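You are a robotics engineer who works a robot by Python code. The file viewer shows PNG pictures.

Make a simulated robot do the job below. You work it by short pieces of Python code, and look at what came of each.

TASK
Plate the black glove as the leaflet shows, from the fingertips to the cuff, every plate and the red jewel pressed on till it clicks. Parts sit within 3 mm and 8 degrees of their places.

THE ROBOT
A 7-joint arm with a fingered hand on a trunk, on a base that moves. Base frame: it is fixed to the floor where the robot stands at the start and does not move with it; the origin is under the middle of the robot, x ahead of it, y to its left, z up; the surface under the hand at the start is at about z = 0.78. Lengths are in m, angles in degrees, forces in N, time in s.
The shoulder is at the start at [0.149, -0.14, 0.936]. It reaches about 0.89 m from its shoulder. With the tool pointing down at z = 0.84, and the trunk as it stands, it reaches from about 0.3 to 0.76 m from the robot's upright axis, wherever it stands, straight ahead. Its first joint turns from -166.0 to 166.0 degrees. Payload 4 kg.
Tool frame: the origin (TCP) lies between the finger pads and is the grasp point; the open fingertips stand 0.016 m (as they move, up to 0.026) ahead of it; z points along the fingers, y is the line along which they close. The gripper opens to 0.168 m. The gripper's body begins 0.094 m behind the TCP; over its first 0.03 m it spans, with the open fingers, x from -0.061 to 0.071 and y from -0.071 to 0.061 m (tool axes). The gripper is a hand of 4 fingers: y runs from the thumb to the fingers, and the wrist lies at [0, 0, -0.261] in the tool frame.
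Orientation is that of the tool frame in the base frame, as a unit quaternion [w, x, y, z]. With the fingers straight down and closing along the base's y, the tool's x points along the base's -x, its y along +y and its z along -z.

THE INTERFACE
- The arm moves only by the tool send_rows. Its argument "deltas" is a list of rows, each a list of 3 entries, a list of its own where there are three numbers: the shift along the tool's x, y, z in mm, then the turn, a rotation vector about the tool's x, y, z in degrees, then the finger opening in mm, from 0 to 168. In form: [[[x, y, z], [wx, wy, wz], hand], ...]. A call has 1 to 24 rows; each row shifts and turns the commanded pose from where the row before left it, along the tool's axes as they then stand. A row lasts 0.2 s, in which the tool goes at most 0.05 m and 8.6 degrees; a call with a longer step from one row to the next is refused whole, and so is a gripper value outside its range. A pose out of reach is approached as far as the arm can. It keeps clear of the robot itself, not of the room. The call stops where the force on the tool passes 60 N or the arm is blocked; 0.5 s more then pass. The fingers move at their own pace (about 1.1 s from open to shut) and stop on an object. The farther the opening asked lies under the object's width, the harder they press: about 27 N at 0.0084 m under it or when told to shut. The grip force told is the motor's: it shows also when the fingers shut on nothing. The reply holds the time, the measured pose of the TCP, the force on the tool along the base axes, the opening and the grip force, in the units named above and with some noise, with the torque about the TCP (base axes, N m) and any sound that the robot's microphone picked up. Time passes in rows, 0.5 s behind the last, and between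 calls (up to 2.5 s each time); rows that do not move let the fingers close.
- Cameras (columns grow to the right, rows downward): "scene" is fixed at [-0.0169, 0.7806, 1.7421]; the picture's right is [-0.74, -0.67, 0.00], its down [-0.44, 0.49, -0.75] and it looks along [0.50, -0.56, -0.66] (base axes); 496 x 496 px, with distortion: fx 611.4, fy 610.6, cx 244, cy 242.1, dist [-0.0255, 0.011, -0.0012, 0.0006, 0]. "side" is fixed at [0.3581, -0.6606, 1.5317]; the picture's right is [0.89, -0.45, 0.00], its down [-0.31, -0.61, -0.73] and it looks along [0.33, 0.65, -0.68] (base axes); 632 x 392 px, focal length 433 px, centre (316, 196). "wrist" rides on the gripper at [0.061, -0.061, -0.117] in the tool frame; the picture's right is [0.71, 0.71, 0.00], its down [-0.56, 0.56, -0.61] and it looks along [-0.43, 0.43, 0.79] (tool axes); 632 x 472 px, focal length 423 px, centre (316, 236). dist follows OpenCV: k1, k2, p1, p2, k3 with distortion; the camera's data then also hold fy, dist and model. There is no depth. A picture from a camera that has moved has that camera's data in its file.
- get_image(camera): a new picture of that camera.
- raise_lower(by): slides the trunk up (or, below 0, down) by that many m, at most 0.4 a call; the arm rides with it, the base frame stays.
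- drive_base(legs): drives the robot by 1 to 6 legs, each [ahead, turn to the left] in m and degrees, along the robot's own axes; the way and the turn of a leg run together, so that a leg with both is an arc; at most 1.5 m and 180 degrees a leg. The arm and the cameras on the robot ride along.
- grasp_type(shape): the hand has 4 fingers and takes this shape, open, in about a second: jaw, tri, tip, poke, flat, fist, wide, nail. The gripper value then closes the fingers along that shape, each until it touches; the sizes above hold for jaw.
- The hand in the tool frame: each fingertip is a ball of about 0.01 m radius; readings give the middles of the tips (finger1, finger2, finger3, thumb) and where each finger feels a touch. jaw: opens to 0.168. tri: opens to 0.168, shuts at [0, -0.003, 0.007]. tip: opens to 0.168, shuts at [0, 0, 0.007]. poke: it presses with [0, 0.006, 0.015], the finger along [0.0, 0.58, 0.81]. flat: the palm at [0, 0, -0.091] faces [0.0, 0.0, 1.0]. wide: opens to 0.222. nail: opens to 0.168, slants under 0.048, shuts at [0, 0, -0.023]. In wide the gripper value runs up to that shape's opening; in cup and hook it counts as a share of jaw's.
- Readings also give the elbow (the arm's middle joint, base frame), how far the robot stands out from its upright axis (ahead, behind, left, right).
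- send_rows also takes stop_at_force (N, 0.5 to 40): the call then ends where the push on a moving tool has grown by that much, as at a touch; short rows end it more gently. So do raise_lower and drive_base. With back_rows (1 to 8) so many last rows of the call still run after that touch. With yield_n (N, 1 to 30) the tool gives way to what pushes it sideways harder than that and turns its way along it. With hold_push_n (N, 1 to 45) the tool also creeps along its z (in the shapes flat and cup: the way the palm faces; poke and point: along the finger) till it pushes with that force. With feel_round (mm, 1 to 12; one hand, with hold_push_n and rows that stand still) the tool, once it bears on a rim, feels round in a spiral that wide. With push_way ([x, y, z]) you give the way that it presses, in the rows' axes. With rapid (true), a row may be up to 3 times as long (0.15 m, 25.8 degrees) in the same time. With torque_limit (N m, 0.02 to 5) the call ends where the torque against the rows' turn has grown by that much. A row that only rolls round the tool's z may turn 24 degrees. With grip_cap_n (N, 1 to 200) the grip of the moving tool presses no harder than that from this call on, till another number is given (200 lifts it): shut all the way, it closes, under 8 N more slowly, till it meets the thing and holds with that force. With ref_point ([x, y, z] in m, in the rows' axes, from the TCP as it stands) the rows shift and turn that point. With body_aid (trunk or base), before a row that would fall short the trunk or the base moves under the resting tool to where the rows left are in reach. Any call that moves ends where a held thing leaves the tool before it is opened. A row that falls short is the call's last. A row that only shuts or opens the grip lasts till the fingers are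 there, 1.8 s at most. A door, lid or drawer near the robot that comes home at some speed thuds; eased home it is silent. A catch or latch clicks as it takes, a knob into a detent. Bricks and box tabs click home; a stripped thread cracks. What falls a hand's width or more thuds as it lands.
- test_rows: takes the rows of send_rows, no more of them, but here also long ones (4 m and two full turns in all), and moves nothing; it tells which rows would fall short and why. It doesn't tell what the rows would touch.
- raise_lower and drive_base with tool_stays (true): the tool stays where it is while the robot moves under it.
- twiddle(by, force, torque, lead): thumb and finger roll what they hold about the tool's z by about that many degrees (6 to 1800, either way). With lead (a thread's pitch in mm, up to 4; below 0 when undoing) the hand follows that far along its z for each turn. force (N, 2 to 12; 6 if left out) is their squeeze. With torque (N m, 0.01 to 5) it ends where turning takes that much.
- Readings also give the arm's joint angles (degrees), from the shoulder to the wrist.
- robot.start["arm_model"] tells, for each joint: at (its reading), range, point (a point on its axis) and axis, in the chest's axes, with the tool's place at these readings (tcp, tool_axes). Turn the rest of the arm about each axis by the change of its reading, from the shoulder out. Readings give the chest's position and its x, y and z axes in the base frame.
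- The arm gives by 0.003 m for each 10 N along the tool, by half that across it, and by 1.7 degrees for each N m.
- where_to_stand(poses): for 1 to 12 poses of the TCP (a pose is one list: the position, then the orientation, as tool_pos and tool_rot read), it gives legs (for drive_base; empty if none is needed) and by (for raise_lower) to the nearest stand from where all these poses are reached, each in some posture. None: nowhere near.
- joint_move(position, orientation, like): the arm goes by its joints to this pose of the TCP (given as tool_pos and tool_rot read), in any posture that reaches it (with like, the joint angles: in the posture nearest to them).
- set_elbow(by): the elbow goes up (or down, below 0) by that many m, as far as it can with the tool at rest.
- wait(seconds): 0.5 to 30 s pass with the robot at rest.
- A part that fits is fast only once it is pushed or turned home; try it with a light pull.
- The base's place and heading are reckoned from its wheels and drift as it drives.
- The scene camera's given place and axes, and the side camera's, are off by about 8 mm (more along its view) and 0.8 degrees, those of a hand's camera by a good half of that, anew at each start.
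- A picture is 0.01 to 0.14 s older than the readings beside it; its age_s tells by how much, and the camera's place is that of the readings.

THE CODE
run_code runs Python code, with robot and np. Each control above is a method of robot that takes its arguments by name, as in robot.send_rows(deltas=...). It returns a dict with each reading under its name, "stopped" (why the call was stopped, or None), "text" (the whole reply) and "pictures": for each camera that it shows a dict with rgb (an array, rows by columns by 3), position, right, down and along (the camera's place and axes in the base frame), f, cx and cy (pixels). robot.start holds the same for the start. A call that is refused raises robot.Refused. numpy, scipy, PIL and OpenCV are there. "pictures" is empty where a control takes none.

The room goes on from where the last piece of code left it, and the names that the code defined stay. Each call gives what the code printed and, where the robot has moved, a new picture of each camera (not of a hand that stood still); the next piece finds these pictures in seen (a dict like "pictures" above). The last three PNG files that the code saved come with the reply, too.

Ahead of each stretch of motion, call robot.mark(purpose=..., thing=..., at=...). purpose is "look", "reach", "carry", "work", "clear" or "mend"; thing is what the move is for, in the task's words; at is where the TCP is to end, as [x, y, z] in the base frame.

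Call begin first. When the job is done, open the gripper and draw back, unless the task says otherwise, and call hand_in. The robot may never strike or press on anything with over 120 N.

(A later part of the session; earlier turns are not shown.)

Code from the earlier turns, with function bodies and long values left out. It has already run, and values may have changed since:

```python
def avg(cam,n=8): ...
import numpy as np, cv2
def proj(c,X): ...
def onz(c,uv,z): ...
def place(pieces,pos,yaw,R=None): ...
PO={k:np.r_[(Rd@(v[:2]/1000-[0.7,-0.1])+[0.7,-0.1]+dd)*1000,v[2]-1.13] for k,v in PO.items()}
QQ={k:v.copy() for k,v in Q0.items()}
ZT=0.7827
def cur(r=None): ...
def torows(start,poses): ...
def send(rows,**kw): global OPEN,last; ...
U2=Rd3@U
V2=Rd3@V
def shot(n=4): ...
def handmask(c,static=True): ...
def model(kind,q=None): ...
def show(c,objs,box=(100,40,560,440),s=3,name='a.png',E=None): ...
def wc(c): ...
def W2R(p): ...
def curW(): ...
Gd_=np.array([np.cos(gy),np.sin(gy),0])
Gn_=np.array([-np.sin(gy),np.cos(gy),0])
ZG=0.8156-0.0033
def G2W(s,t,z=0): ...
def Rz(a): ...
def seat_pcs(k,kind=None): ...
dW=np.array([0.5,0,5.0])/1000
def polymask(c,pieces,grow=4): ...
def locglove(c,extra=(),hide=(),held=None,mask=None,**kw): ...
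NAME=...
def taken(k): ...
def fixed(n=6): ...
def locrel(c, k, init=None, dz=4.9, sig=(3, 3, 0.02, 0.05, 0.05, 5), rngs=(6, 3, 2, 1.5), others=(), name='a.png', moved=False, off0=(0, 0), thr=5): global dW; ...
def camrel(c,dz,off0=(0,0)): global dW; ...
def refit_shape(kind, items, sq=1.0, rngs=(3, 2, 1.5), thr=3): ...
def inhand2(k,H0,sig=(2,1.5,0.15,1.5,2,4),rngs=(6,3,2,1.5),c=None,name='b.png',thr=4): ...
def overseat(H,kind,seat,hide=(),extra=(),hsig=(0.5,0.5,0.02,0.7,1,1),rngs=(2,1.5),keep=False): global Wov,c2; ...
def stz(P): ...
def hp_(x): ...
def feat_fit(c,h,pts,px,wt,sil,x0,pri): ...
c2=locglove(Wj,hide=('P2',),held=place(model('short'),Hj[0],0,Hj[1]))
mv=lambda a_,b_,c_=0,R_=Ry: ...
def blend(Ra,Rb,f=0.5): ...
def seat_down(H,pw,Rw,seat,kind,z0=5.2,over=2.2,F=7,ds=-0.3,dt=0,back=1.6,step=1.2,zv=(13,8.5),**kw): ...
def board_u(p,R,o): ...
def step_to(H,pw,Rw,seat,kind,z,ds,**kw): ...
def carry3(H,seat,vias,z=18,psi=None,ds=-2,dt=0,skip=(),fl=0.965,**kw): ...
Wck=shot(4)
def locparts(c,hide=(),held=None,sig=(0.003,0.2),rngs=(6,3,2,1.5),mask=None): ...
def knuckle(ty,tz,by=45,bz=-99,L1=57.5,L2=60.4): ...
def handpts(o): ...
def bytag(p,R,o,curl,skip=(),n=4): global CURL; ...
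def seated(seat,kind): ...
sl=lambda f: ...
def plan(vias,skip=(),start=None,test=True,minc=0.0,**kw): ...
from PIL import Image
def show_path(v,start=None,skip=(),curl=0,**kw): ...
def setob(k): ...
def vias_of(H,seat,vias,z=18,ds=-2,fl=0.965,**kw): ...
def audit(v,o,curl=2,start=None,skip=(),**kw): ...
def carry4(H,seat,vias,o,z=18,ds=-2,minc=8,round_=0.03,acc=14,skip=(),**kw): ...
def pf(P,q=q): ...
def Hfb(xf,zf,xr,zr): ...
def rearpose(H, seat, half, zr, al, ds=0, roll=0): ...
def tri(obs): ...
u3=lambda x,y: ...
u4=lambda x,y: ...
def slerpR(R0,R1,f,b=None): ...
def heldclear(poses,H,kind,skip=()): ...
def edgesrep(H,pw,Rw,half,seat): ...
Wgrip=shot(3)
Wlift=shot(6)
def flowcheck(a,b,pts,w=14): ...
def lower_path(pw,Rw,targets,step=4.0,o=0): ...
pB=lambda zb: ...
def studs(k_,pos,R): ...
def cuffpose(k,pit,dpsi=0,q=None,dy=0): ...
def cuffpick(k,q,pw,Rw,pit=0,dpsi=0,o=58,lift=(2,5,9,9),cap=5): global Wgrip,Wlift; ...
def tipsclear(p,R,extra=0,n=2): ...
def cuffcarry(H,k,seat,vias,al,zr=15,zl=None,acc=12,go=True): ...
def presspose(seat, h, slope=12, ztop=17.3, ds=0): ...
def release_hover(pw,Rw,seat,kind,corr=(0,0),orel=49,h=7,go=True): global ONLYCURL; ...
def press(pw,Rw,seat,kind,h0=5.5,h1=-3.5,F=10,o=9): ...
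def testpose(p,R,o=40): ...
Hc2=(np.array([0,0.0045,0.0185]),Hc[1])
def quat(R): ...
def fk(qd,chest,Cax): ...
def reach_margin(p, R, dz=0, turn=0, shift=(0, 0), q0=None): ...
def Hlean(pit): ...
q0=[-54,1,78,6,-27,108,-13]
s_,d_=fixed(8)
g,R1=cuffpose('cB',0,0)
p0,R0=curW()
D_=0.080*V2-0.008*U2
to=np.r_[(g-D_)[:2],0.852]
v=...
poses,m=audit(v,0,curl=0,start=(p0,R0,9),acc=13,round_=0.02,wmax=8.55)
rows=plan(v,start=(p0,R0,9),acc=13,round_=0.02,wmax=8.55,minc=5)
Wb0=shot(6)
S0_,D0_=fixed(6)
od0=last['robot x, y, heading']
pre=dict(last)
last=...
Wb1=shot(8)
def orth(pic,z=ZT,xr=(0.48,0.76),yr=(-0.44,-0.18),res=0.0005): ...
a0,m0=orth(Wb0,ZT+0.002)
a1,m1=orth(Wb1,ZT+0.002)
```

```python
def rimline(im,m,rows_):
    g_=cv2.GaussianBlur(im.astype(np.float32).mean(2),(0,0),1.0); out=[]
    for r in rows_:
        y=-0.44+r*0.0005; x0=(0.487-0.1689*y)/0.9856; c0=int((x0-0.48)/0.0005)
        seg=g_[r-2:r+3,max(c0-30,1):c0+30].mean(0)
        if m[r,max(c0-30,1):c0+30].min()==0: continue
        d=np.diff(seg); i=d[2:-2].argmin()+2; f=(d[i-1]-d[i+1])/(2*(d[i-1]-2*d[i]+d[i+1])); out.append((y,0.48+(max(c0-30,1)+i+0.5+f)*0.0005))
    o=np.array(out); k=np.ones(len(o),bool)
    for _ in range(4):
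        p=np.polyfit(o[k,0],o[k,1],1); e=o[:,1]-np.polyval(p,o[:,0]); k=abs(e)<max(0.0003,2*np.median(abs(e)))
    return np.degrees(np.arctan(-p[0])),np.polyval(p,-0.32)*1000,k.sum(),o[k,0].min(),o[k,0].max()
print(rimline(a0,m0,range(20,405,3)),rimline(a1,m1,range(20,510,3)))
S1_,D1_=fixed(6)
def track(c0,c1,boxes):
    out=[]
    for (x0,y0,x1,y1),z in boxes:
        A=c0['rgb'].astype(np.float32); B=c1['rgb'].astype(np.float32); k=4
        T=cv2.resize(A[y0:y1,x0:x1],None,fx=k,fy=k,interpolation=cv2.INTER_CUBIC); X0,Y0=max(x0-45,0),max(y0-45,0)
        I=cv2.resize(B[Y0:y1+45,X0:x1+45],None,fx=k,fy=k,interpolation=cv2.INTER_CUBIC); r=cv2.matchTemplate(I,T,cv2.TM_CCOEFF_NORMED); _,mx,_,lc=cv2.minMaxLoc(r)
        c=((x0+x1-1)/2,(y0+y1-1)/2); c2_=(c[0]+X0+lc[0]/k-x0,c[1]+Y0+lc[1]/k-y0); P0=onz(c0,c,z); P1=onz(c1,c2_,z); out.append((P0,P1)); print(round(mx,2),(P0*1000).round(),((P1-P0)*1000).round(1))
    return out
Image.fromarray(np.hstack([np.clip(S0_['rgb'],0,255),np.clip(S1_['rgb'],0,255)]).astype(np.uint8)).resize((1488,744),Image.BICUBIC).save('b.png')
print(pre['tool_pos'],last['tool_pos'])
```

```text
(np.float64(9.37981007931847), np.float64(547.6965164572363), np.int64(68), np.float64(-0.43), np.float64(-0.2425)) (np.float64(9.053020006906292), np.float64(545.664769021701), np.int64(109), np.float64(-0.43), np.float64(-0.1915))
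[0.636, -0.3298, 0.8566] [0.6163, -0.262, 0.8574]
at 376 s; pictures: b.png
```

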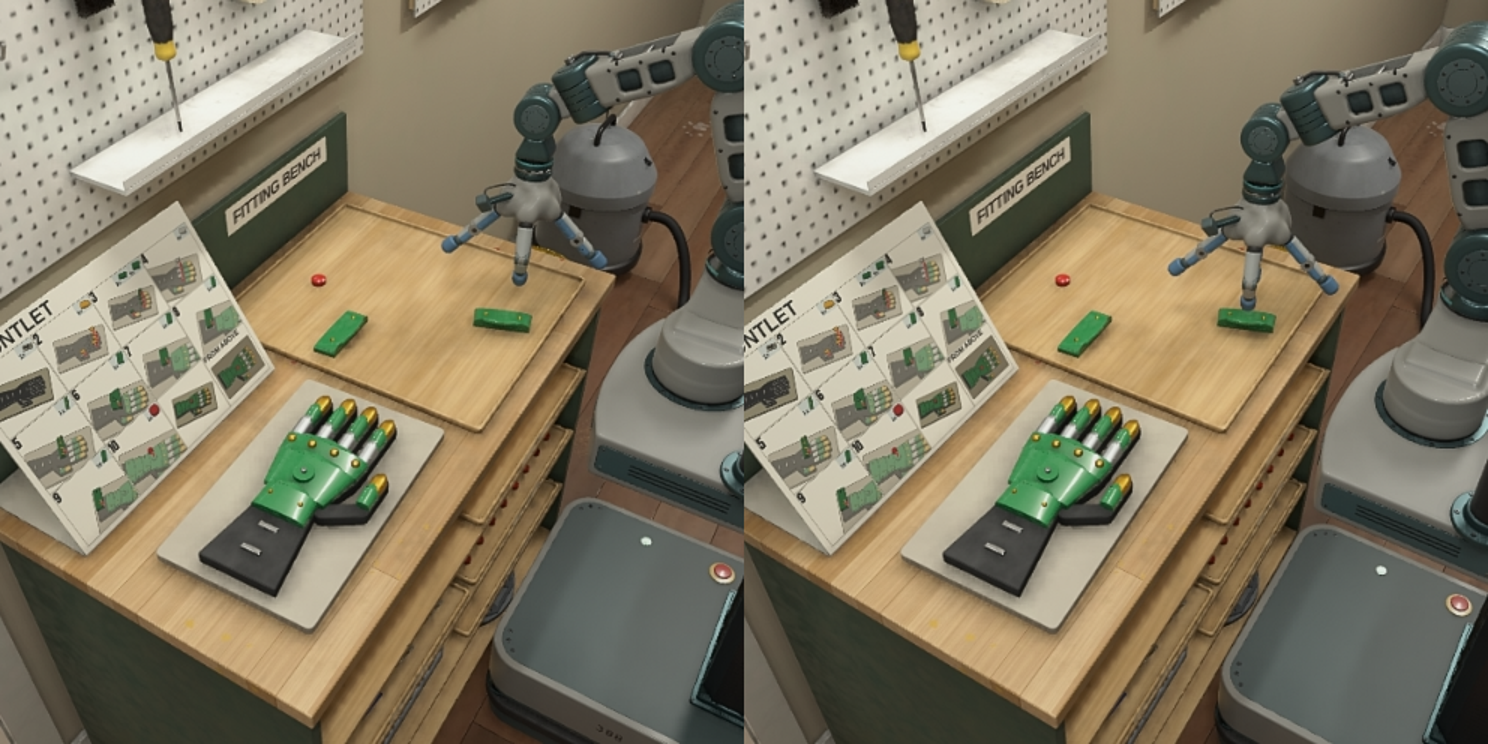

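```python
cur0=cur; avg0=avg
FIX={'R':Rz(0.4),'c':np.array([0.615,-0.255,0]),'d':np.array([0.0009,0.0052,0])}
def fixp(p): return FIX['R']@(np.asarray(p)-FIX['c'])+FIX['c']+FIX['d']
def cur():
    p,R=cur0(); return fixp(p),FIX['R']@R
def W2R(p): return FIX['R'].T@(np.asarray(p)+dW-FIX['c']-FIX['d'])+FIX['c']
def avg(cam,n):
    c=avg0(cam,n)
    if cam=='wrist':
        c=dict(c); c['position']=fixp(c['position'])
        for k in ('right','down','along'): c[k]=FIX['R']@np.array(c[k])
    return c
Wb2=shot(8); print(list(Wb2.keys()))
q,pw,Rw=locrel(Wb2,'cB',dz=5.5,name=None); print(curW()[0])
chest=np.array(last['chest position']); Cax=np.array(last['chest axes']).T; qn_=np.array(last['joint angles'])
for seat,al,zr in (('C2',7,4),('C3',9,2),('C3',9,14),('C3',7,4)):
    p,R=rearpose(Hc2,seat,19,zr,al); print(seat,al,zr,reach_margin(p,FIX['R'].T@R,q0=q0))
print(reach_margin(*presspose('C3',0),q0=q0))
print(QQ['cB'],QQ['cC'])
```

```text
['position', 'right', 'down', 'along', 'f', 'cx', 'cy', 'age_s', 'rgb', 'std', 'r']
cB [ 615.5 -251.8  118.4] diff [-0.2  1.7 -0.1] err 0.19 301
tool [ 616.9 -256.6  851.9] 27.9 [-0.05   0.083 -0.995]
[ 0.6167 -0.2568  0.8524]
C2 7 4 (np.float64(74.2), array([-55.,   1.,  78.,   6., -27., 108., -13.]))
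C3 9 2 (np.float64(24.6), array([-55.,   1.,  78.,   6., -28., 110., -12.]))
C3 9 14 (np.float64(23.3), array([-55.,   1.,  76.,   7., -27., 110., -13.]))
C3 7 4 (np.float64(34.9), array([-55.,   1.,  78.,   6., -27., 108., -13.]))
(np.float64(33.3), array([-55.,   1.,  77.,   6., -26., 108., -14.]))
[37.8211 95.5167 91.6818  7.0664  6.7452 13.0045 22.2254  7.3123 62.9462 16.6164  2.3078] [ 37.7807 111.1133 106.9409   6.428    7.7881  12.2471  19.7907   7.      78.      14.       2.4245]
at 376 s; pictures: none, as the robot has not moved
```

```python
PO['cB']=q; setob('cB'); g,R1=cuffpose('cB',0,0); to=g+[0,0,0.011]; ONLYCURL=False
rows=plan([(np.r_[g[:2],0.832],R1,58),(to,R1,58)],start=(pw,Rw,58),acc=9,round_=0.01,minc=4)
robot.mark(purpose='reach',thing=NAME['cB'],at=W2R(g).tolist())
send(rows); Wn=shot(6)
QQ['cB']=np.array([38.2,95.5,91.7,6.7,7.0,12,23,6.7,63.5,15.6,2.1])
q,pw,Rw=locrel(Wn,'cB',dz=5.5,name=None); cc=camrel(Wn,5.5)
show(cc,[place(model('cB'),np.r_[q[:2]/1000,ZT],0,Rz(q[2]))],(160,20,480,320),4,'a.png')
for i in (1,3): print(pf(pw+Rw@np.array(last['fingertips'][i]),q).round(1))
```

```text
5 rows, clearance (np.float64(8.1), 'cB', 'tip', 4)
every row is in reach
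t 377.2 pos [ 614.2 -256.6  818.2] psi 27.9 z [-0.049  0.082 -0.995] F [0.2, 0.3, -0.3] w 54.9 gf 0.0 q [88.5, -93.1, 16.6, 117.8, -7.8, 47.1, 80.7] stop None {"joints allow a turn about the tool's z of": [90.0, -250.0], 'stops so far': '1, the hardest at 71 N'}
cB [ 615.8 -252.5  118.3] diff [ 0.3 -0.7 -0.1] err 0.19 419
tool [ 614.7 -250.6  813.3] 28.4 [-0.051  0.082 -0.995]
[-36.1  -0.4  19.8]
[40.  -0.1 27.4]
at 377 s; pictures: scene, wrist, side, a.png
```

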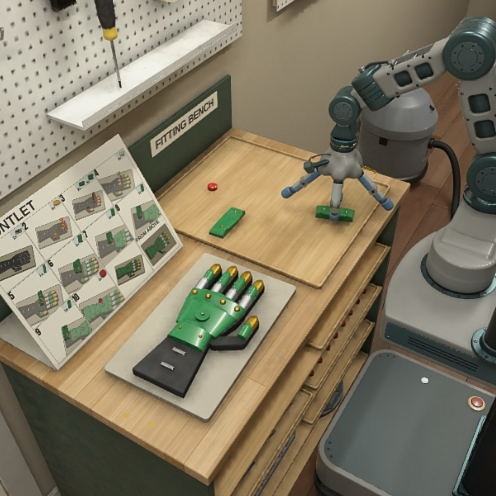

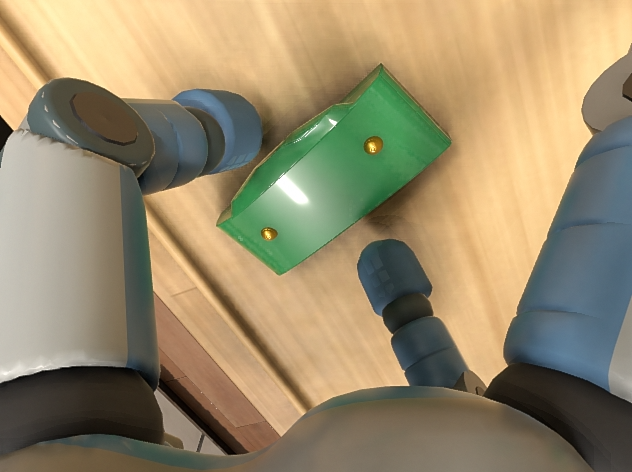

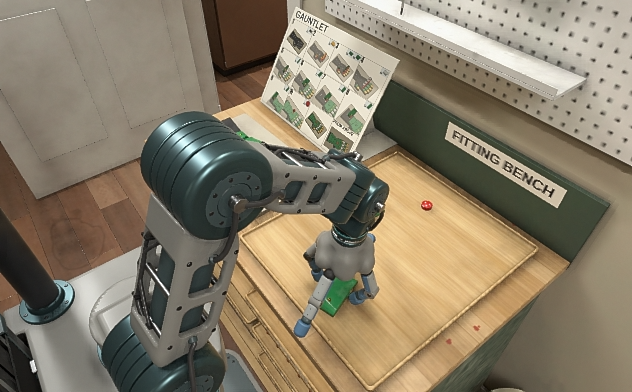

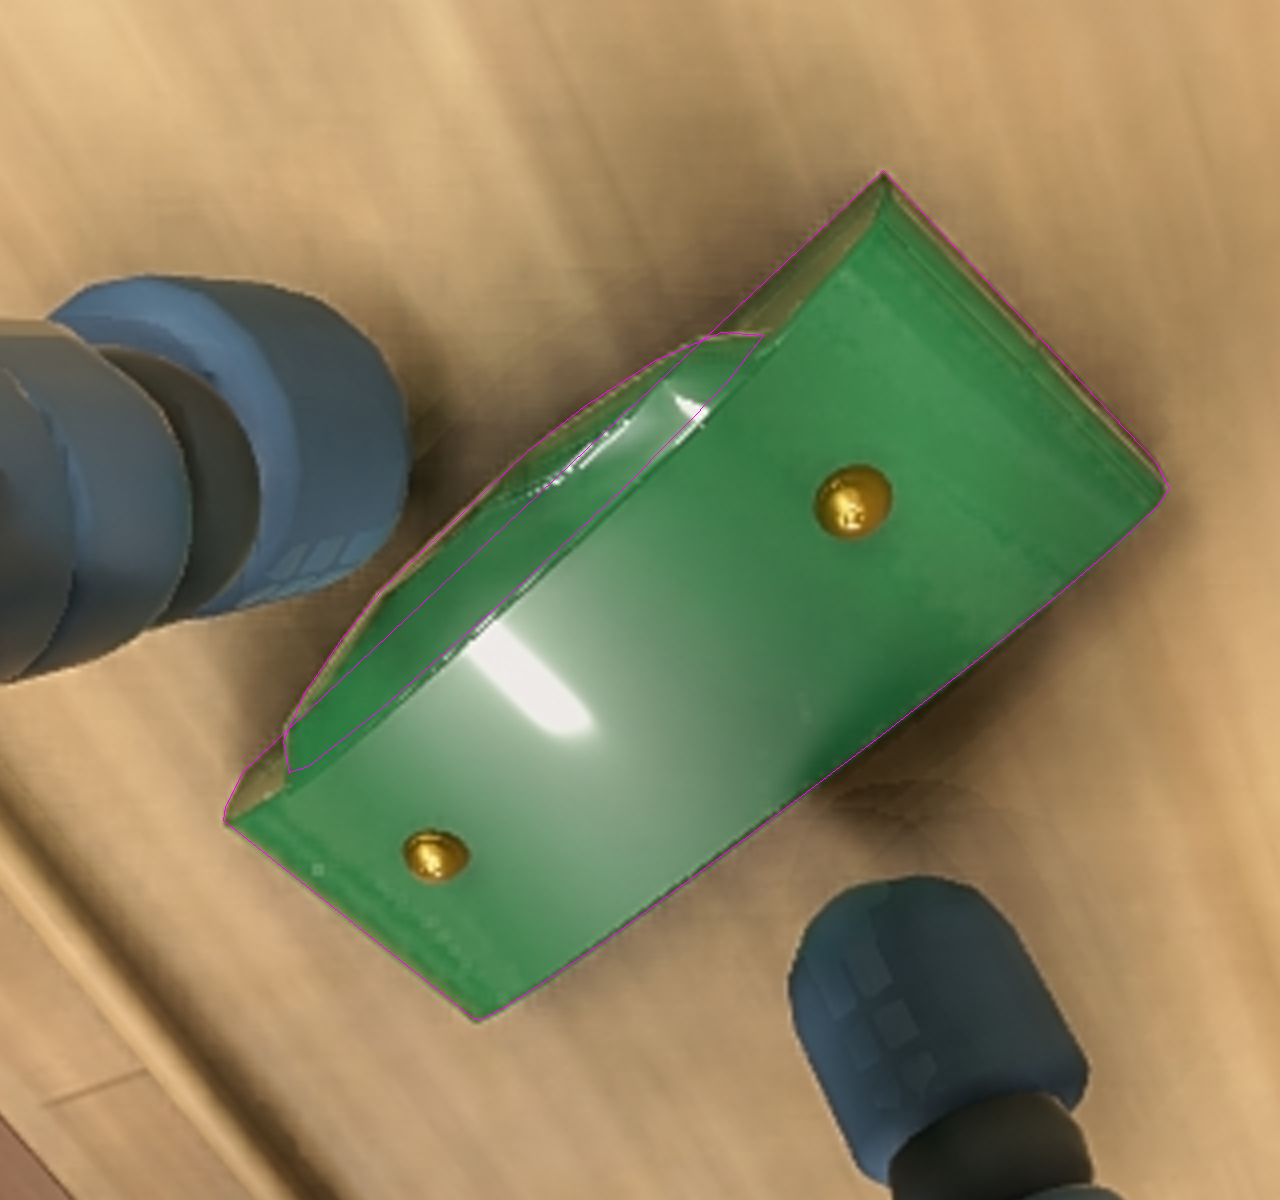

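```python
H=cuffpick('cB',q,pw,Rw,0,0,o=57)
```

```text
[[(5.1, 'cB', 'tip-'), (25.9, 'tray', 'idle-')], [(2.8, 'cB', 'tip-'), (21.3, 'tray', 'idle-')]]
t 378.2 pos [ 612.8 -254.2  809.8] psi 27.9 z [-0.043  0.09  -0.995] F [-0.5, 0.7, 0.6] w 51.4 gf 0.0 q [88.7, -93.3, 17.6, 118.7, -7.8, 44.7, 80.4] stop None {"joints allow a turn about the tool's z of": [90.0, -250.0], 'stops so far': '1, the hardest at 71 N'}
t 380.9 pos [ 612.6 -255.7  805.6] psi 27.9 z [-0.041  0.089 -0.995] F [0.1, 0.9, 4.5] w 40.8 gf 4.5 q [88.7, -93.3, 17.9, 118.9, -7.6, 44.1, 80.3] stop None {'mean force': [0.09, -0.31, 1.73], 'touch': [None, [-0.0004, 0.0253, 0.0107], None, [-0.0004, -0.0221, 0.0061]], "joints allow a turn about the tool's z of": [90.0, -250.0], 'stops so far': '1, the hardest at 71 N'}
[[0.1032, -0.0003, 0.0032], [0.0005, 0.0298, 0.007], [-0.1054, 0.0007, 0.0018], [0.0, -0.0298, 0.0066]]
in hand [ 0.    5.35 17.85] [-90.18   5.81   0.51] [89.82  5.81  0.51] err 0.15 383
planned [-0.    4.49 19.33] [-0.18  0.27  0.52]
t 382.2 pos [ 613.3 -253.   831. ] psi 27.9 z [-0.043  0.09  -0.995] F [0.5, 0.1, -0.3] w 40.4 gf 4.8 q [88.1, -92.6, 14.4, 118.0, -8.4, 48.5, 81.1] stop None {'touch': [None, [0.0001, 0.0234, 0.007], None, [-0.0001, -0.0217, 0.0059]], "joints allow a turn about the tool's z of": [90.0, -250.0], 'stops so far': '1, the hardest at 71 N'}
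[[0.1032, -0.0003, 0.0032], [0.0008, 0.0311, 0.0076], [-0.1018, -0.0001, 0.0024], [0.0001, -0.0292, 0.0079]]
in hand [-0.83  5.93 18.86] [-89.76   5.35  -0.12] [90.24  5.35 -0.12] err 0.19 382
moved [-0.83  0.58  1.01] [ 0.42 -0.45 -0.67]
at 382 s; pictures: scene, wrist, side, a.png
```

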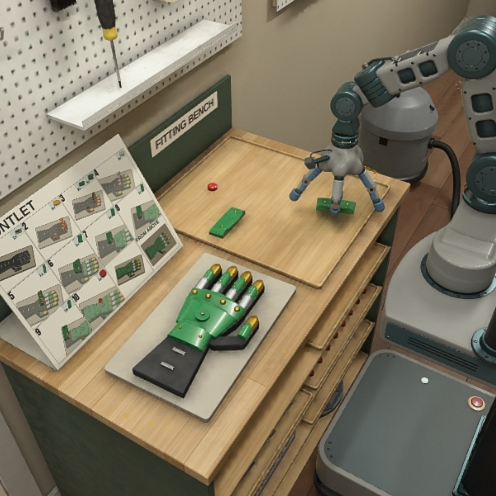

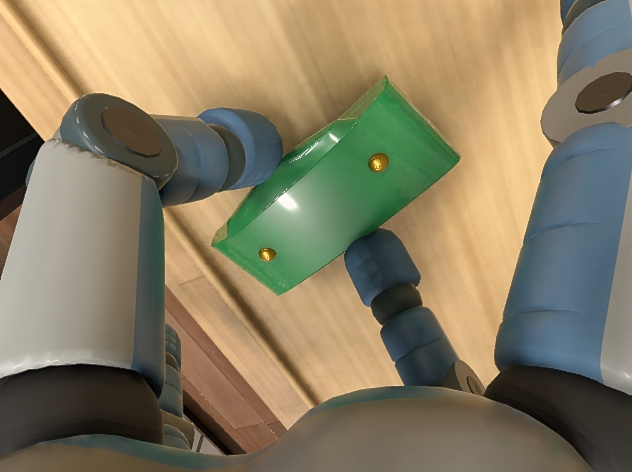

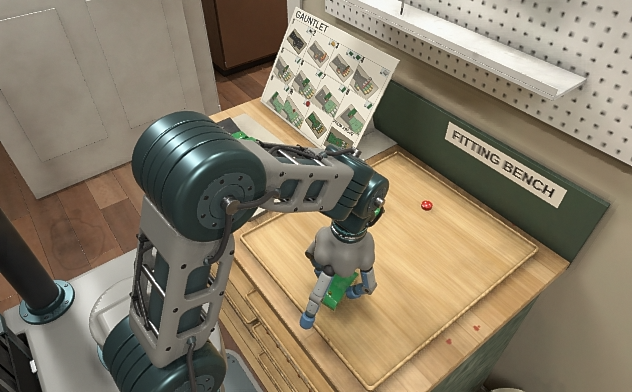

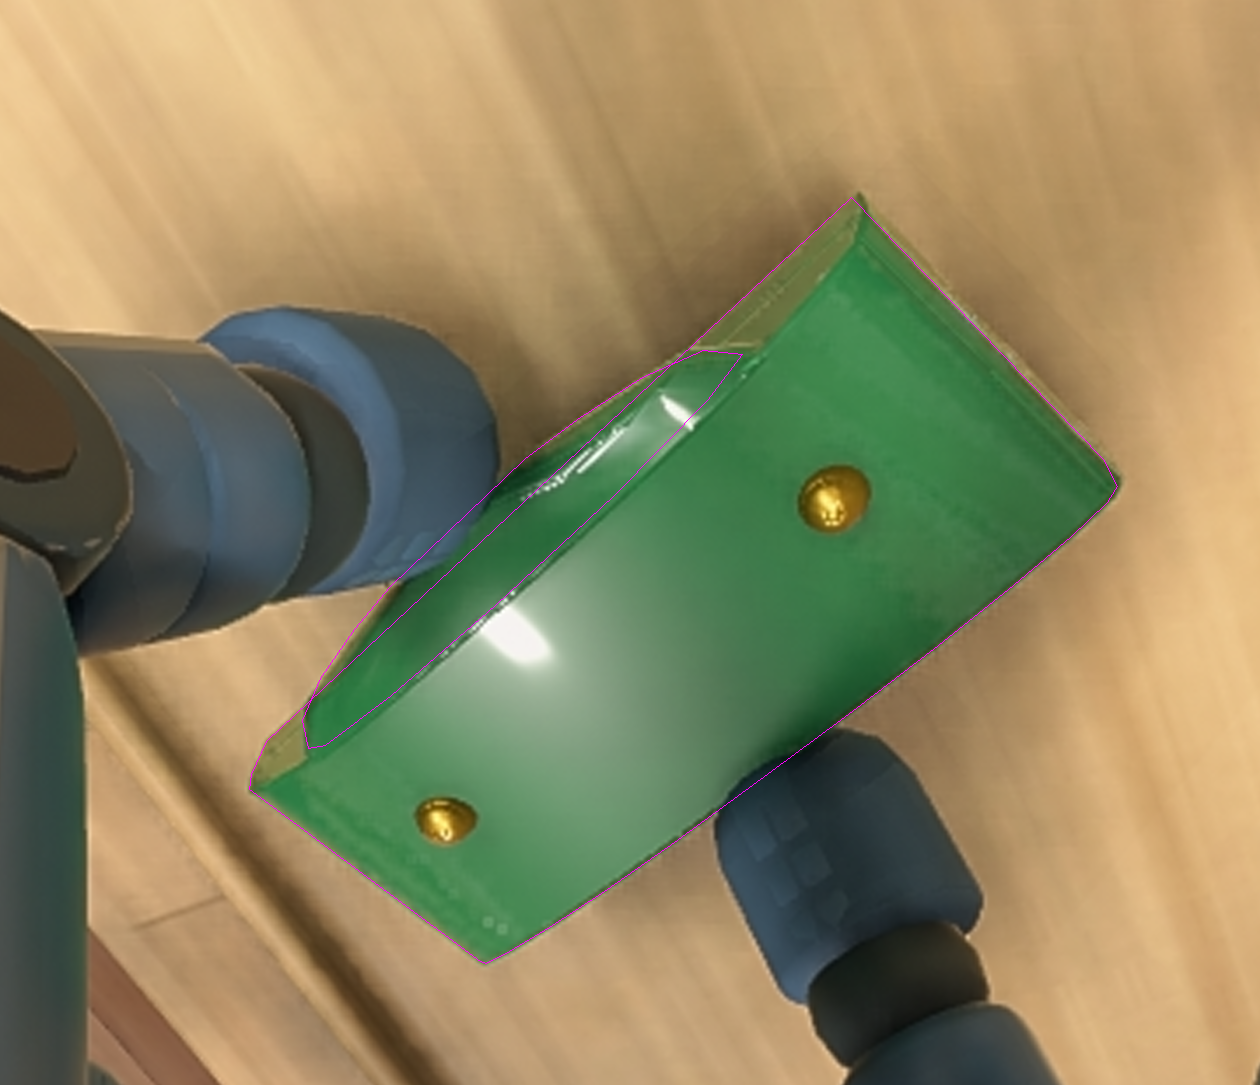

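```python
print(flowcheck(Wgrip,Wlift,[(378,162),(267,254)],7))
def crop(c,b,k): return cv2.resize(np.clip(c['rgb'][b[1]:b[3],b[0]:b[2]],0,255).astype(np.uint8),None,fx=k,fy=k,interpolation=cv2.INTER_CUBIC)
Image.fromarray(np.hstack([crop(c,(240,120,420,290),4) for c in (Wgrip,Wlift)])).save('a.png')
```

```text
[[ 0.75  0.12]
 [ 1.1  -0.09]]
at 382 s; pictures: a.png
```

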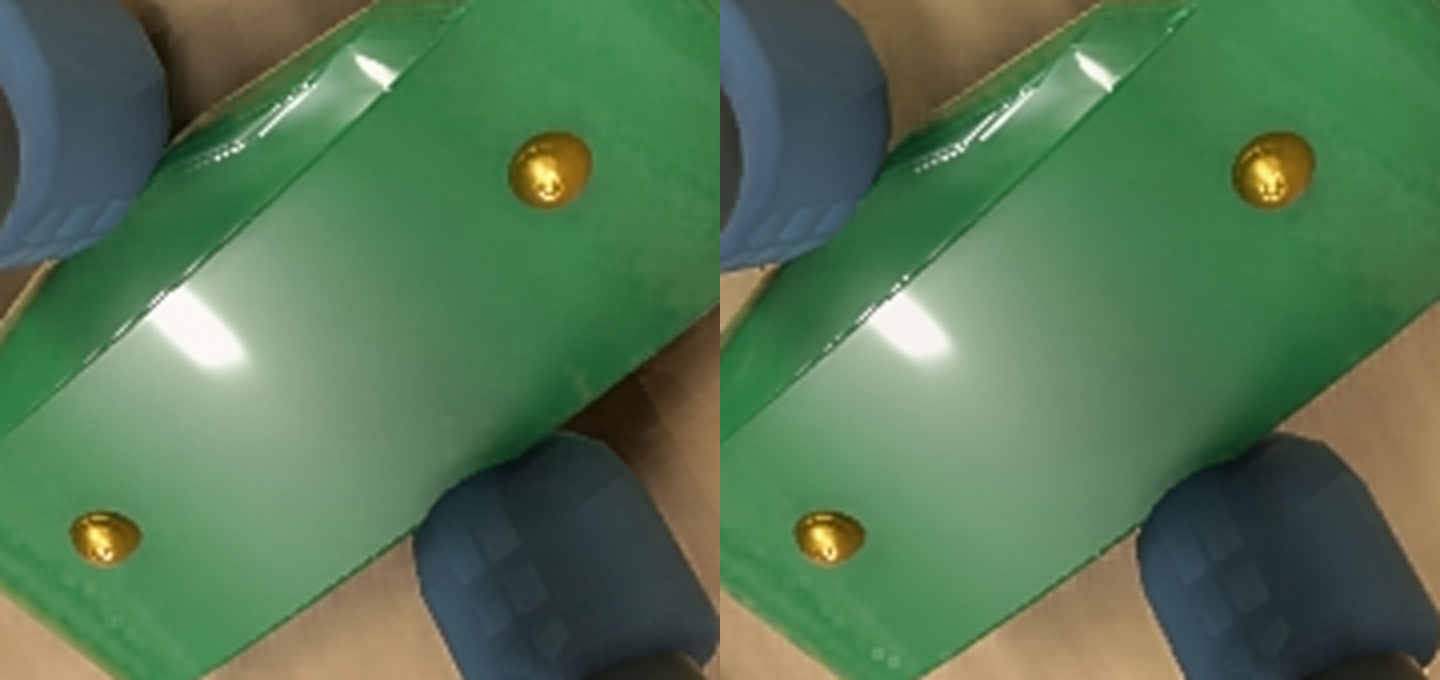

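```python
qg,pwg,Rwg=locrel(Wgrip,'cB',dz=5.5,name=None); print('rear tip centre at touch',pf(pwg+Rwg@np.array(Wgrip['r']['fingertips'][1]),qg))
qb2,_,_=locrel(Wb2,'cB',dz=5.5,name=None)
dzB=5.0
items=[]
for pic in (Wb2,Wn,Wgrip):
    qq,_,_=locrel(pic,'cB',dz=dzB,name=None); items.append((camrel(pic,dzB),np.r_[qq[:2]/1000,ZT],Rz(qq[2]),[2,2,0.6,0.2,0.2,1]))
qn=refit_shape('cB',items,sq=0.7,rngs=(3,2,1.5))
```

```text
cB [ 615.3 -252.7  118.4] diff [-0.5 -0.2  0.1] err 0.17 378
tool [ 613.6 -249.6  801.5] 28.4 [-0.043  0.086 -0.995]
rear tip centre at touch [-25.4889  -0.4767   8.9204]
cB [ 615.4 -251.9  118.3] diff [-0.4  0.6  0. ] err 0.17 311
tool [ 616.9 -256.6  851.9] 27.9 [-0.05   0.083 -0.995]
cB [ 615.4 -252.1  118.3] diff [-0.4  0.4  0. ] err 0.26 323
tool [ 616.9 -256.6  852.4] 27.9 [-0.05   0.083 -0.995]
cB [ 615.8 -252.8  118.1] diff [ 0.  -0.3 -0.2] err 0.22 416
tool [ 614.7 -250.6  813.8] 28.4 [-0.051  0.082 -0.995]
cB [ 615.3 -252.7  118.4] diff [-0.5 -0.2  0.1] err 0.18 378
tool [ 613.6 -249.6  802. ] 28.4 [-0.043  0.086 -0.995]
shape [37.95 95.62 92.27  7.12  6.39 12.67 22.78  6.92 63.76 16.15  2.19]
poses [[-0.08  0.05 -0.14  0.26  0.07  0.06]
 [-0.17  0.16  0.11 -0.15 -0.17  0.24]
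 [-0.17 -0.19  0.56 -0.11 -0.03  0.02]]
[0.11, 0.09, 0.12]
at 382 s; pictures: none, as the robot has not moved
```

```python
QQ['cB']=qn
H=inhand2('cB',Hc2,sig=(2,2,1,3,2,2),rngs=(4,3,2,1.5),name=None,c=Wgrip); H=(H[0]+[0.0002,0.0002,0],H[1])
taken('cB'); ONLYCURL=True
for al in (5,7,9):
    for zr in (3,4):
        p1,R1=rearpose((H[0]+[0,0,0.0005],H[1]),'C2',19,zr,al); print(al,zr,tipsclear(p1,R1),tipsclear(p1,R1,3))
cuffcarry(H,'cB','C2',[(0.615,-0.215,0.838,0.07),(0.625,-0.03,0.866,0.40),(0.620,0.08,0.874,0.58),(0.603,0.22,0.876,0.82)],8,acc=13,go=False)
```

```text
in hand [-0.21  5.38 18.29] [-90.06   5.68   0.22] [89.94  5.68  0.22] err 0.11 385
5 3 [(1.3, 'ribs'), (-3.3, 'onC1')] [(-1.1, 'ribs'), (-3.6, 'onC1')]
5 4 [(2.0, 'ribs'), (-2.3, 'onC1')] [(-0.3, 'ribs'), (-2.7, 'onC1')]
7 3 [(0.9, 'ribs'), (-1.4, 'onC1')] [(-1.5, 'ribs'), (-1.6, 'onC1')]
7 4 [(1.6, 'ribs'), (-0.4, 'onC1')] [(-0.8, 'ribs'), (-0.6, 'onC1')]
9 3 [(0.5, 'ribs'), (0.5, 'onC1')] [(-2.0, 'ribs'), (0.5, 'onC1')]
9 4 [(1.2, 'ribs'), (1.5, 'onC1')] [(-1.3, 'ribs'), (1.4, 'onC1')]
[(31.6, 'rimn', 'idle-'), (33.8, 'rimn', 'idle-'), (38.1, 'rimn', 'idle-'), (44.1, 'rimn', 'idle-'), (52.4, 'tray', 'idle+'), (56.6, 'tray', 'idle+'), (55.4, 'rim', 'idle+'), (41.4, 'onM1', 'idle+'), (29.4, 'onM1', 'idle+'), (26.9, 'onM2', 'idle+'), (30.6, 'onI2', 'idle+'), (30.0, 'onR1', 'tip+'), (23.8, 'onR2', 'tip+'), (24.9, 'onR3', 'tip+'), (21.2, 'onK', 'tip+'), (18.2, 'onK', 'tip+'), (15.4, 'onB', 'tip+'), (19.2, 'onC1', 'tip+'), (24.1, 'onC1', 'tip+'), (32.9, 'onC1', 'tip-'), (30.7, 'onC1', 'tip-'), (17.3, 'ribs', 'tip+'), (11.0, 'ribs', 'tip+')] [(35.3, 'rimn'), (40.8, 'rimn'), (49.5, 'rimn'), (58.9, 'rimn'), (69.1, 'rimn'), (79.7, 'rimn'), (65.4, 'rim'), (55.9, 'rim'), (56.3, 'rim'), (39.8, 'onM1'), (25.3, 'onM1'),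 (21.3, 'onM2'), (23.1, 'onM3'), (21.3, 'onK'), (17.8, 'onK'), (18.4, 'onB'), (16.5, 'onB'), (16.2, 'onB'), (19.7, 'onB'), (25.1, 'onC1'), (27.5, 'onC1'), (14.5, 'onC1'), (9.8, 'onC1')]
23 every row is in reach
at 382 s; pictures: scene, wrist, side
```

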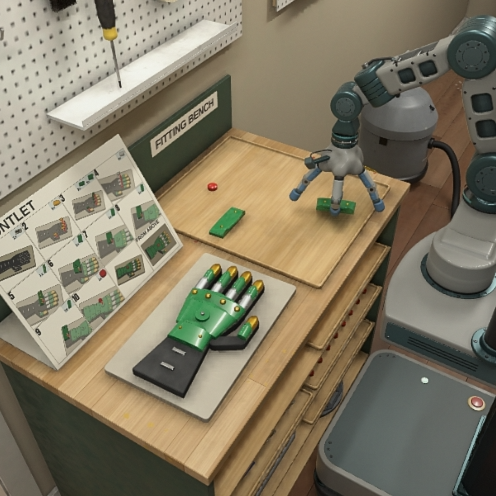

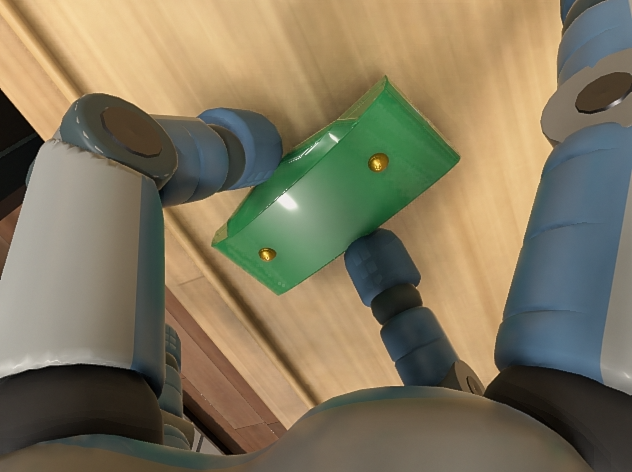

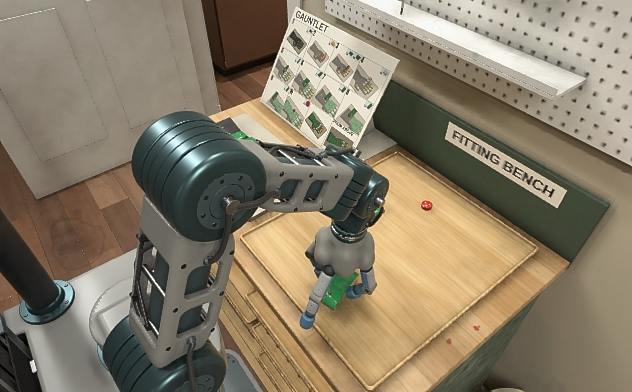

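```python
cuffcarry(H,'cB','C2',[(0.615,-0.215,0.838,0.07),(0.625,-0.03,0.866,0.40),(0.620,0.08,0.874,0.58),(0.603,0.22,0.875,0.82)],8.5,zl=0.868,acc=13)
if not last['stopped']:
    H2,pw,Rw=overseat(H,'cB','C2',hsig=(0.7,0.7,0.05,0.7,1,1.5)); edgesrep(H2,pw,Rw,19,'C2'); edgesrep(H,pw,Rw,19,'C2'); print(flowcheck(Wlift,Wov,[(378,162),(267,254)],6))
```

```text
[(31.6, 'rimn', 'idle-'), (33.7, 'rimn', 'idle-'), (38.0, 'rimn', 'idle-'), (44.0, 'rimn', 'idle-'), (52.3, 'tray', 'idle+'), (56.5, 'tray', 'idle+'), (55.2, 'rim', 'idle+'), (42.1, 'onM1', 'idle+'), (29.6, 'onM1', 'idle+'), (27.0, 'onM2', 'idle+'), (30.2, 'onI2', 'idle+'), (30.7, 'onR1', 'tip+'), (24.1, 'onR2', 'tip+'), (25.3, 'onR3', 'tip+'), (21.6, 'onK', 'tip+'), (17.0, 'onK', 'tip+'), (15.3, 'onB', 'tip+'), (17.4, 'onB', 'tip+'), (19.5, 'onC1', 'tip+'), (26.0, 'onC1', 'tip+'), (25.6, 'onC1', 'tip-'), (16.8, 'ribs', 'tip+'), (10.9, 'ribs', 'tip+')] [(35.3, 'rimn'), (40.7, 'rimn'), (49.4, 'rimn'), (58.8, 'rimn'), (68.8, 'rimn'), (79.4, 'rimn'), (65.9, 'rim'), (56.1, 'rim'), (56.1, 'rim'), (40.9, 'onM1'), (25.3, 'onM1'), (21.2, 'onM2'), (23.2, 'onM3'), (21.8, 'onK'), (17.4, 'onK'), (17.5, 'onB'), (16.9, 'onB'), (14.3, 'onB'), (15.7, 'onB'), (18.5, 'onC1'), (22.2, 'onC1'), (14.0, 'onC1'), (10.1, 'onC1')]
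23 every row is in reach
t 387.3 pos [591.1 312.7 853.3] psi 191.5 z [ 0.048 -0.239 -0.97 ] F [-0.4, -0.3, -0.9] w 40.3 gf 4.9 q [-13.7, -46.7, 69.9, 20.0, -32.7, 104.1, 0.0] stop None {'touch': [None, [-0.0007, 0.0228, 0.0069], None, [-0.0001, -0.0225, 0.0062]], "joints allow a turn about the tool's z of": [180.0, -200.0], 'stops so far': '1, the hardest at 71 N'}
[[0.1032, -0.0003, 0.0032], [0.0008, 0.0311, 0.0076], [-0.1018, -0.0001, 0.0024], [0.0001, -0.0292, 0.0079]]
in hand moved [ 0.06 -0.02  0.01  0.09 -1.16  0.18] 0.17 [ 0.01  5.52 18.29]
located: shift [-0.91 -1.1  -0.33] [-0.17 -0.08  0.32] n 105 med 0.63
C2 s,t,z [ 0.3  -1.45 15.7 ] yaw,pitch,roll [ 0.47 -9.69  0.32]
dW [0.4 1.7 6.2]
rear [[ 0.6 -1.6 12.5]]  front [[ 0.  -1.3 18.9]]  
rear [[ 0.4 -1.5 12.9]]  front [[ 0.  -1.3 18.5]]  
[[1.47 0.77]
 [0.16 0.28]]
at 387 s; pictures: scene, wrist, side, b.png
```

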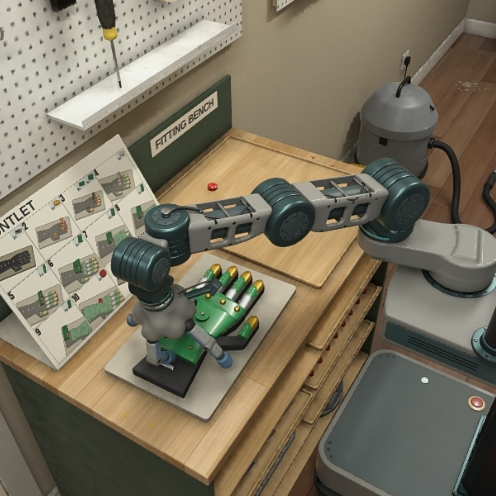

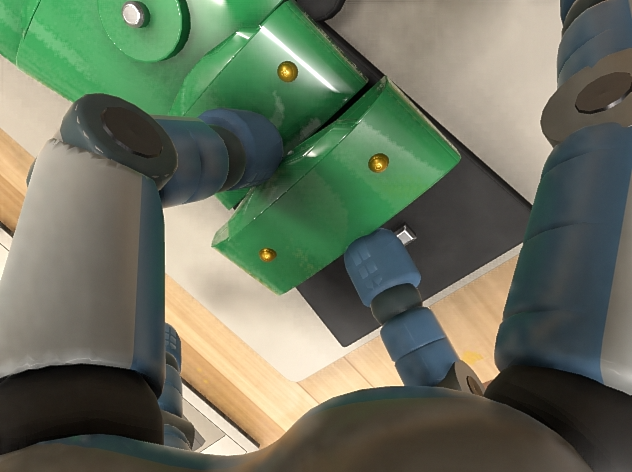

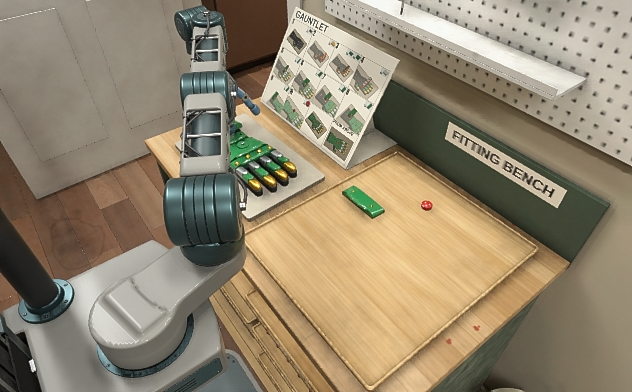

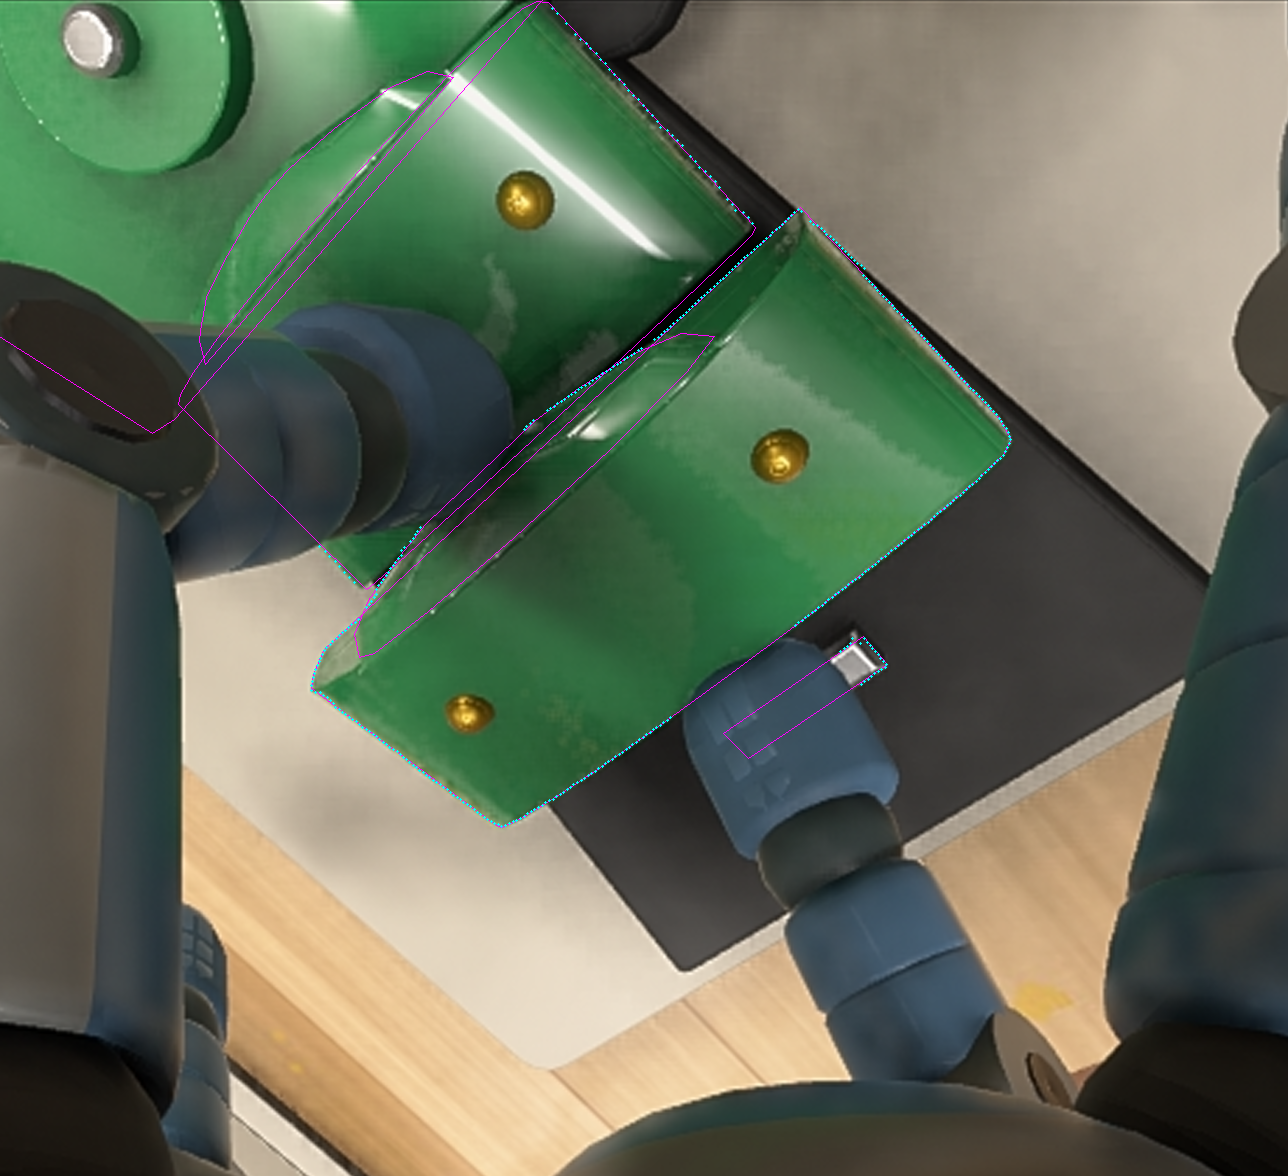

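```python
Wref=Wck
cref=locglove(Wref,hide=('C1',),mask=handmask(Wref)|polymask(wc(Wref),seat_pcs('C1','cA'),6))
def patch(c,s,t,z,w=7,res=0.1):
    S,T=np.meshgrid(np.arange(-w,w+res/2,res)+s,np.arange(-w,w+res/2,res)+t); P=G2W(0,0,z)+(S.reshape(-1,1)*Gd_+T.reshape(-1,1)*Gn_)/1000
    uv=proj(c,P).reshape(*S.shape,2).astype(np.float32); return cv2.remap(c['rgb'].astype(np.float32),uv[...,0],uv[...,1],cv2.INTER_CUBIC)
print('rivet',stz(onz(cref,(357,142.5),ZG+0.018)),'pin',stz(onz(cref,(211,95),ZG+0.0276)),'cA corner',stz(onz(cref,(430,148),ZG+0.006)))
def sheet(cs,LM,name='a.png',w=9):
    rows_=[np.hstack([cv2.resize(np.clip(patch(c,*l[:3],w=w),0,255).astype(np.uint8),(240,240)) for l in LM]) for c in cs]
    im=np.vstack(rows_).copy()
    for i in range(len(cs)):
        for j in range(len(LM)): cv2.drawMarker(im,(120+240*j,120+240*i),(255,0,255),cv2.MARKER_CROSS,14,1)
    Image.fromarray(im).save(name)
r_=np.array(stz(onz(cref,(357,142.5),ZG+0.018))).ravel(); 
LM=[(-45,0,27.6),(r_[0],r_[1],18),(-113,-39.7,6),(-133,-12.5,4.4),(-172.1,-12.5,4.4),(-172.1,12.5,4.4)]
sheet([cref,c2],LM)
```

```text
located: shift [ 2.61 -0.46  0.41] [0.03 0.02 0.13] n 136 med 0.4
rivet [[-91.4 -23.7  18. ]] pin [[-45.2  -0.6  27.6]] cA corner [[-113.7  -40.1    6. ]]
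at 387 s; pictures: a.png
```

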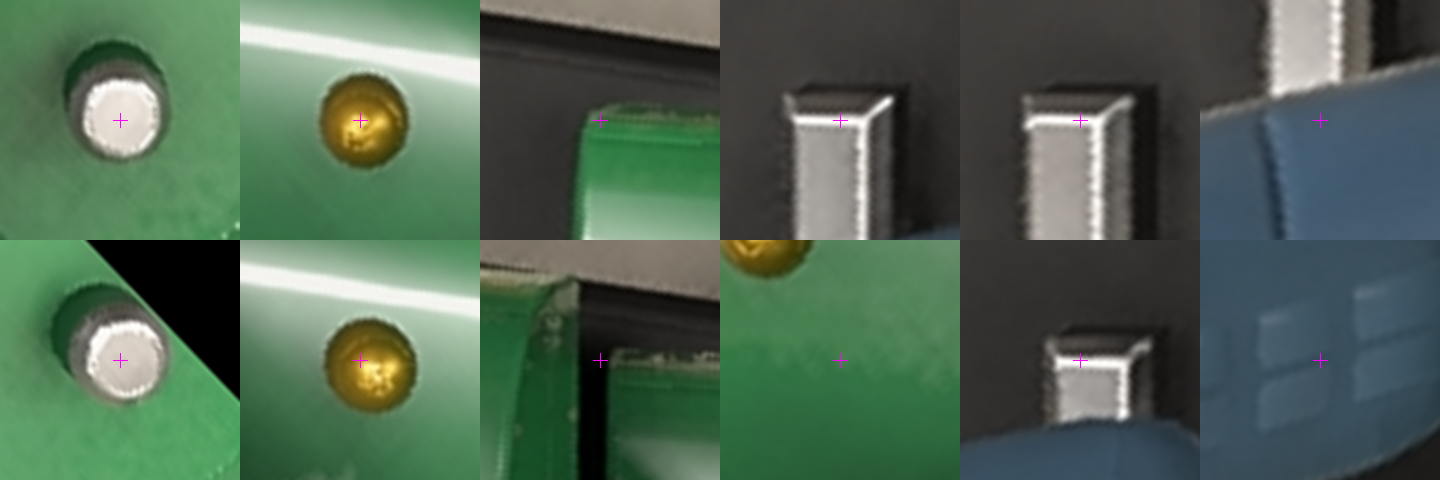

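```python
H=(H2[0],blend(H[1],H2[1],0.6)); pw=pw-(0.7*Gd_+0.2*Gn_)/1000; edgesrep(H,pw,Rw,19,'C2')
T_=[rearpose(H,'C2',19,7,8.5,ds=-0.6),rearpose(H,'C2',19,3.5,8.5,ds=0.0)]
print(tipsclear(*T_[-1]),tipsclear(*T_[-1],3))
poses=lower_path(pw,Rw,T_,3.0); rows=torows((pw,Rw),poses)
robot.mark(purpose='carry',thing=NAME['cB'],at=W2R(T_[-1][0]).tolist())
send(rows,stop_at_force=3); print(last['fingertips'])
_,pw,Rw=overseat(H,'cB','C2',hsig=(0.7,0.7,0.05,0.7,1,1.5),keep=True); edgesrep(H,pw,Rw,19,'C2'); print(tipsclear(pw,Rw))
sheet([cref,c2],LM)
```

```text
rear [[-0.2 -1.8 12.7]]  front [[-0.6 -1.5 18.7]]  
[(0.9, 'ribs'), (-0.4, 'onC1')] [(-1.5, 'ribs'), (-0.6, 'onC1')]
t 388.6 pos [594.5 312.7 843. ] psi 190.8 z [ 0.038 -0.234 -0.972] F [-0.2, -0.1, -1.2] w 40.3 gf 5.2 q [-13.0, -47.0, 71.2, 19.6, -33.2, 103.0, 0.7] stop None {'touch': [None, [-0.0013, 0.0224, 0.0063], None, [0.0001, -0.0223, 0.0056]], "joints allow a turn about the tool's z of": [180.0, -200.0], 'stops so far': '1, the hardest at 71 N'}
[[0.1032, -0.0003, 0.0032], [0.0008, 0.0311, 0.0076], [-0.1018, -0.0001, 0.0024], [0.0001, -0.0292, 0.0079]]
in hand moved [-0.01  0.06  0.   -0.12 -0.48  0.13] 0.11 [-0.05  5.53 18.28]
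located: shift [-1.7   0.99 -0.76] [-0.11 -0.05  0.21] n 92 med 0.4
C2 s,t,z [-1.24  0.72  5.43] yaw,pitch,roll [-0.25 -8.87  0.1 ]
dW [ 1.9 -0.2  6.2]
rear [[-1.   0.8  2.5]]  front [[-1.5  0.6  8.4]]  
[(-0.6, 'ribs'), (-0.7, 'onC1')]
at 389 s; pictures: scene, wrist, side, b.png, a.png
```

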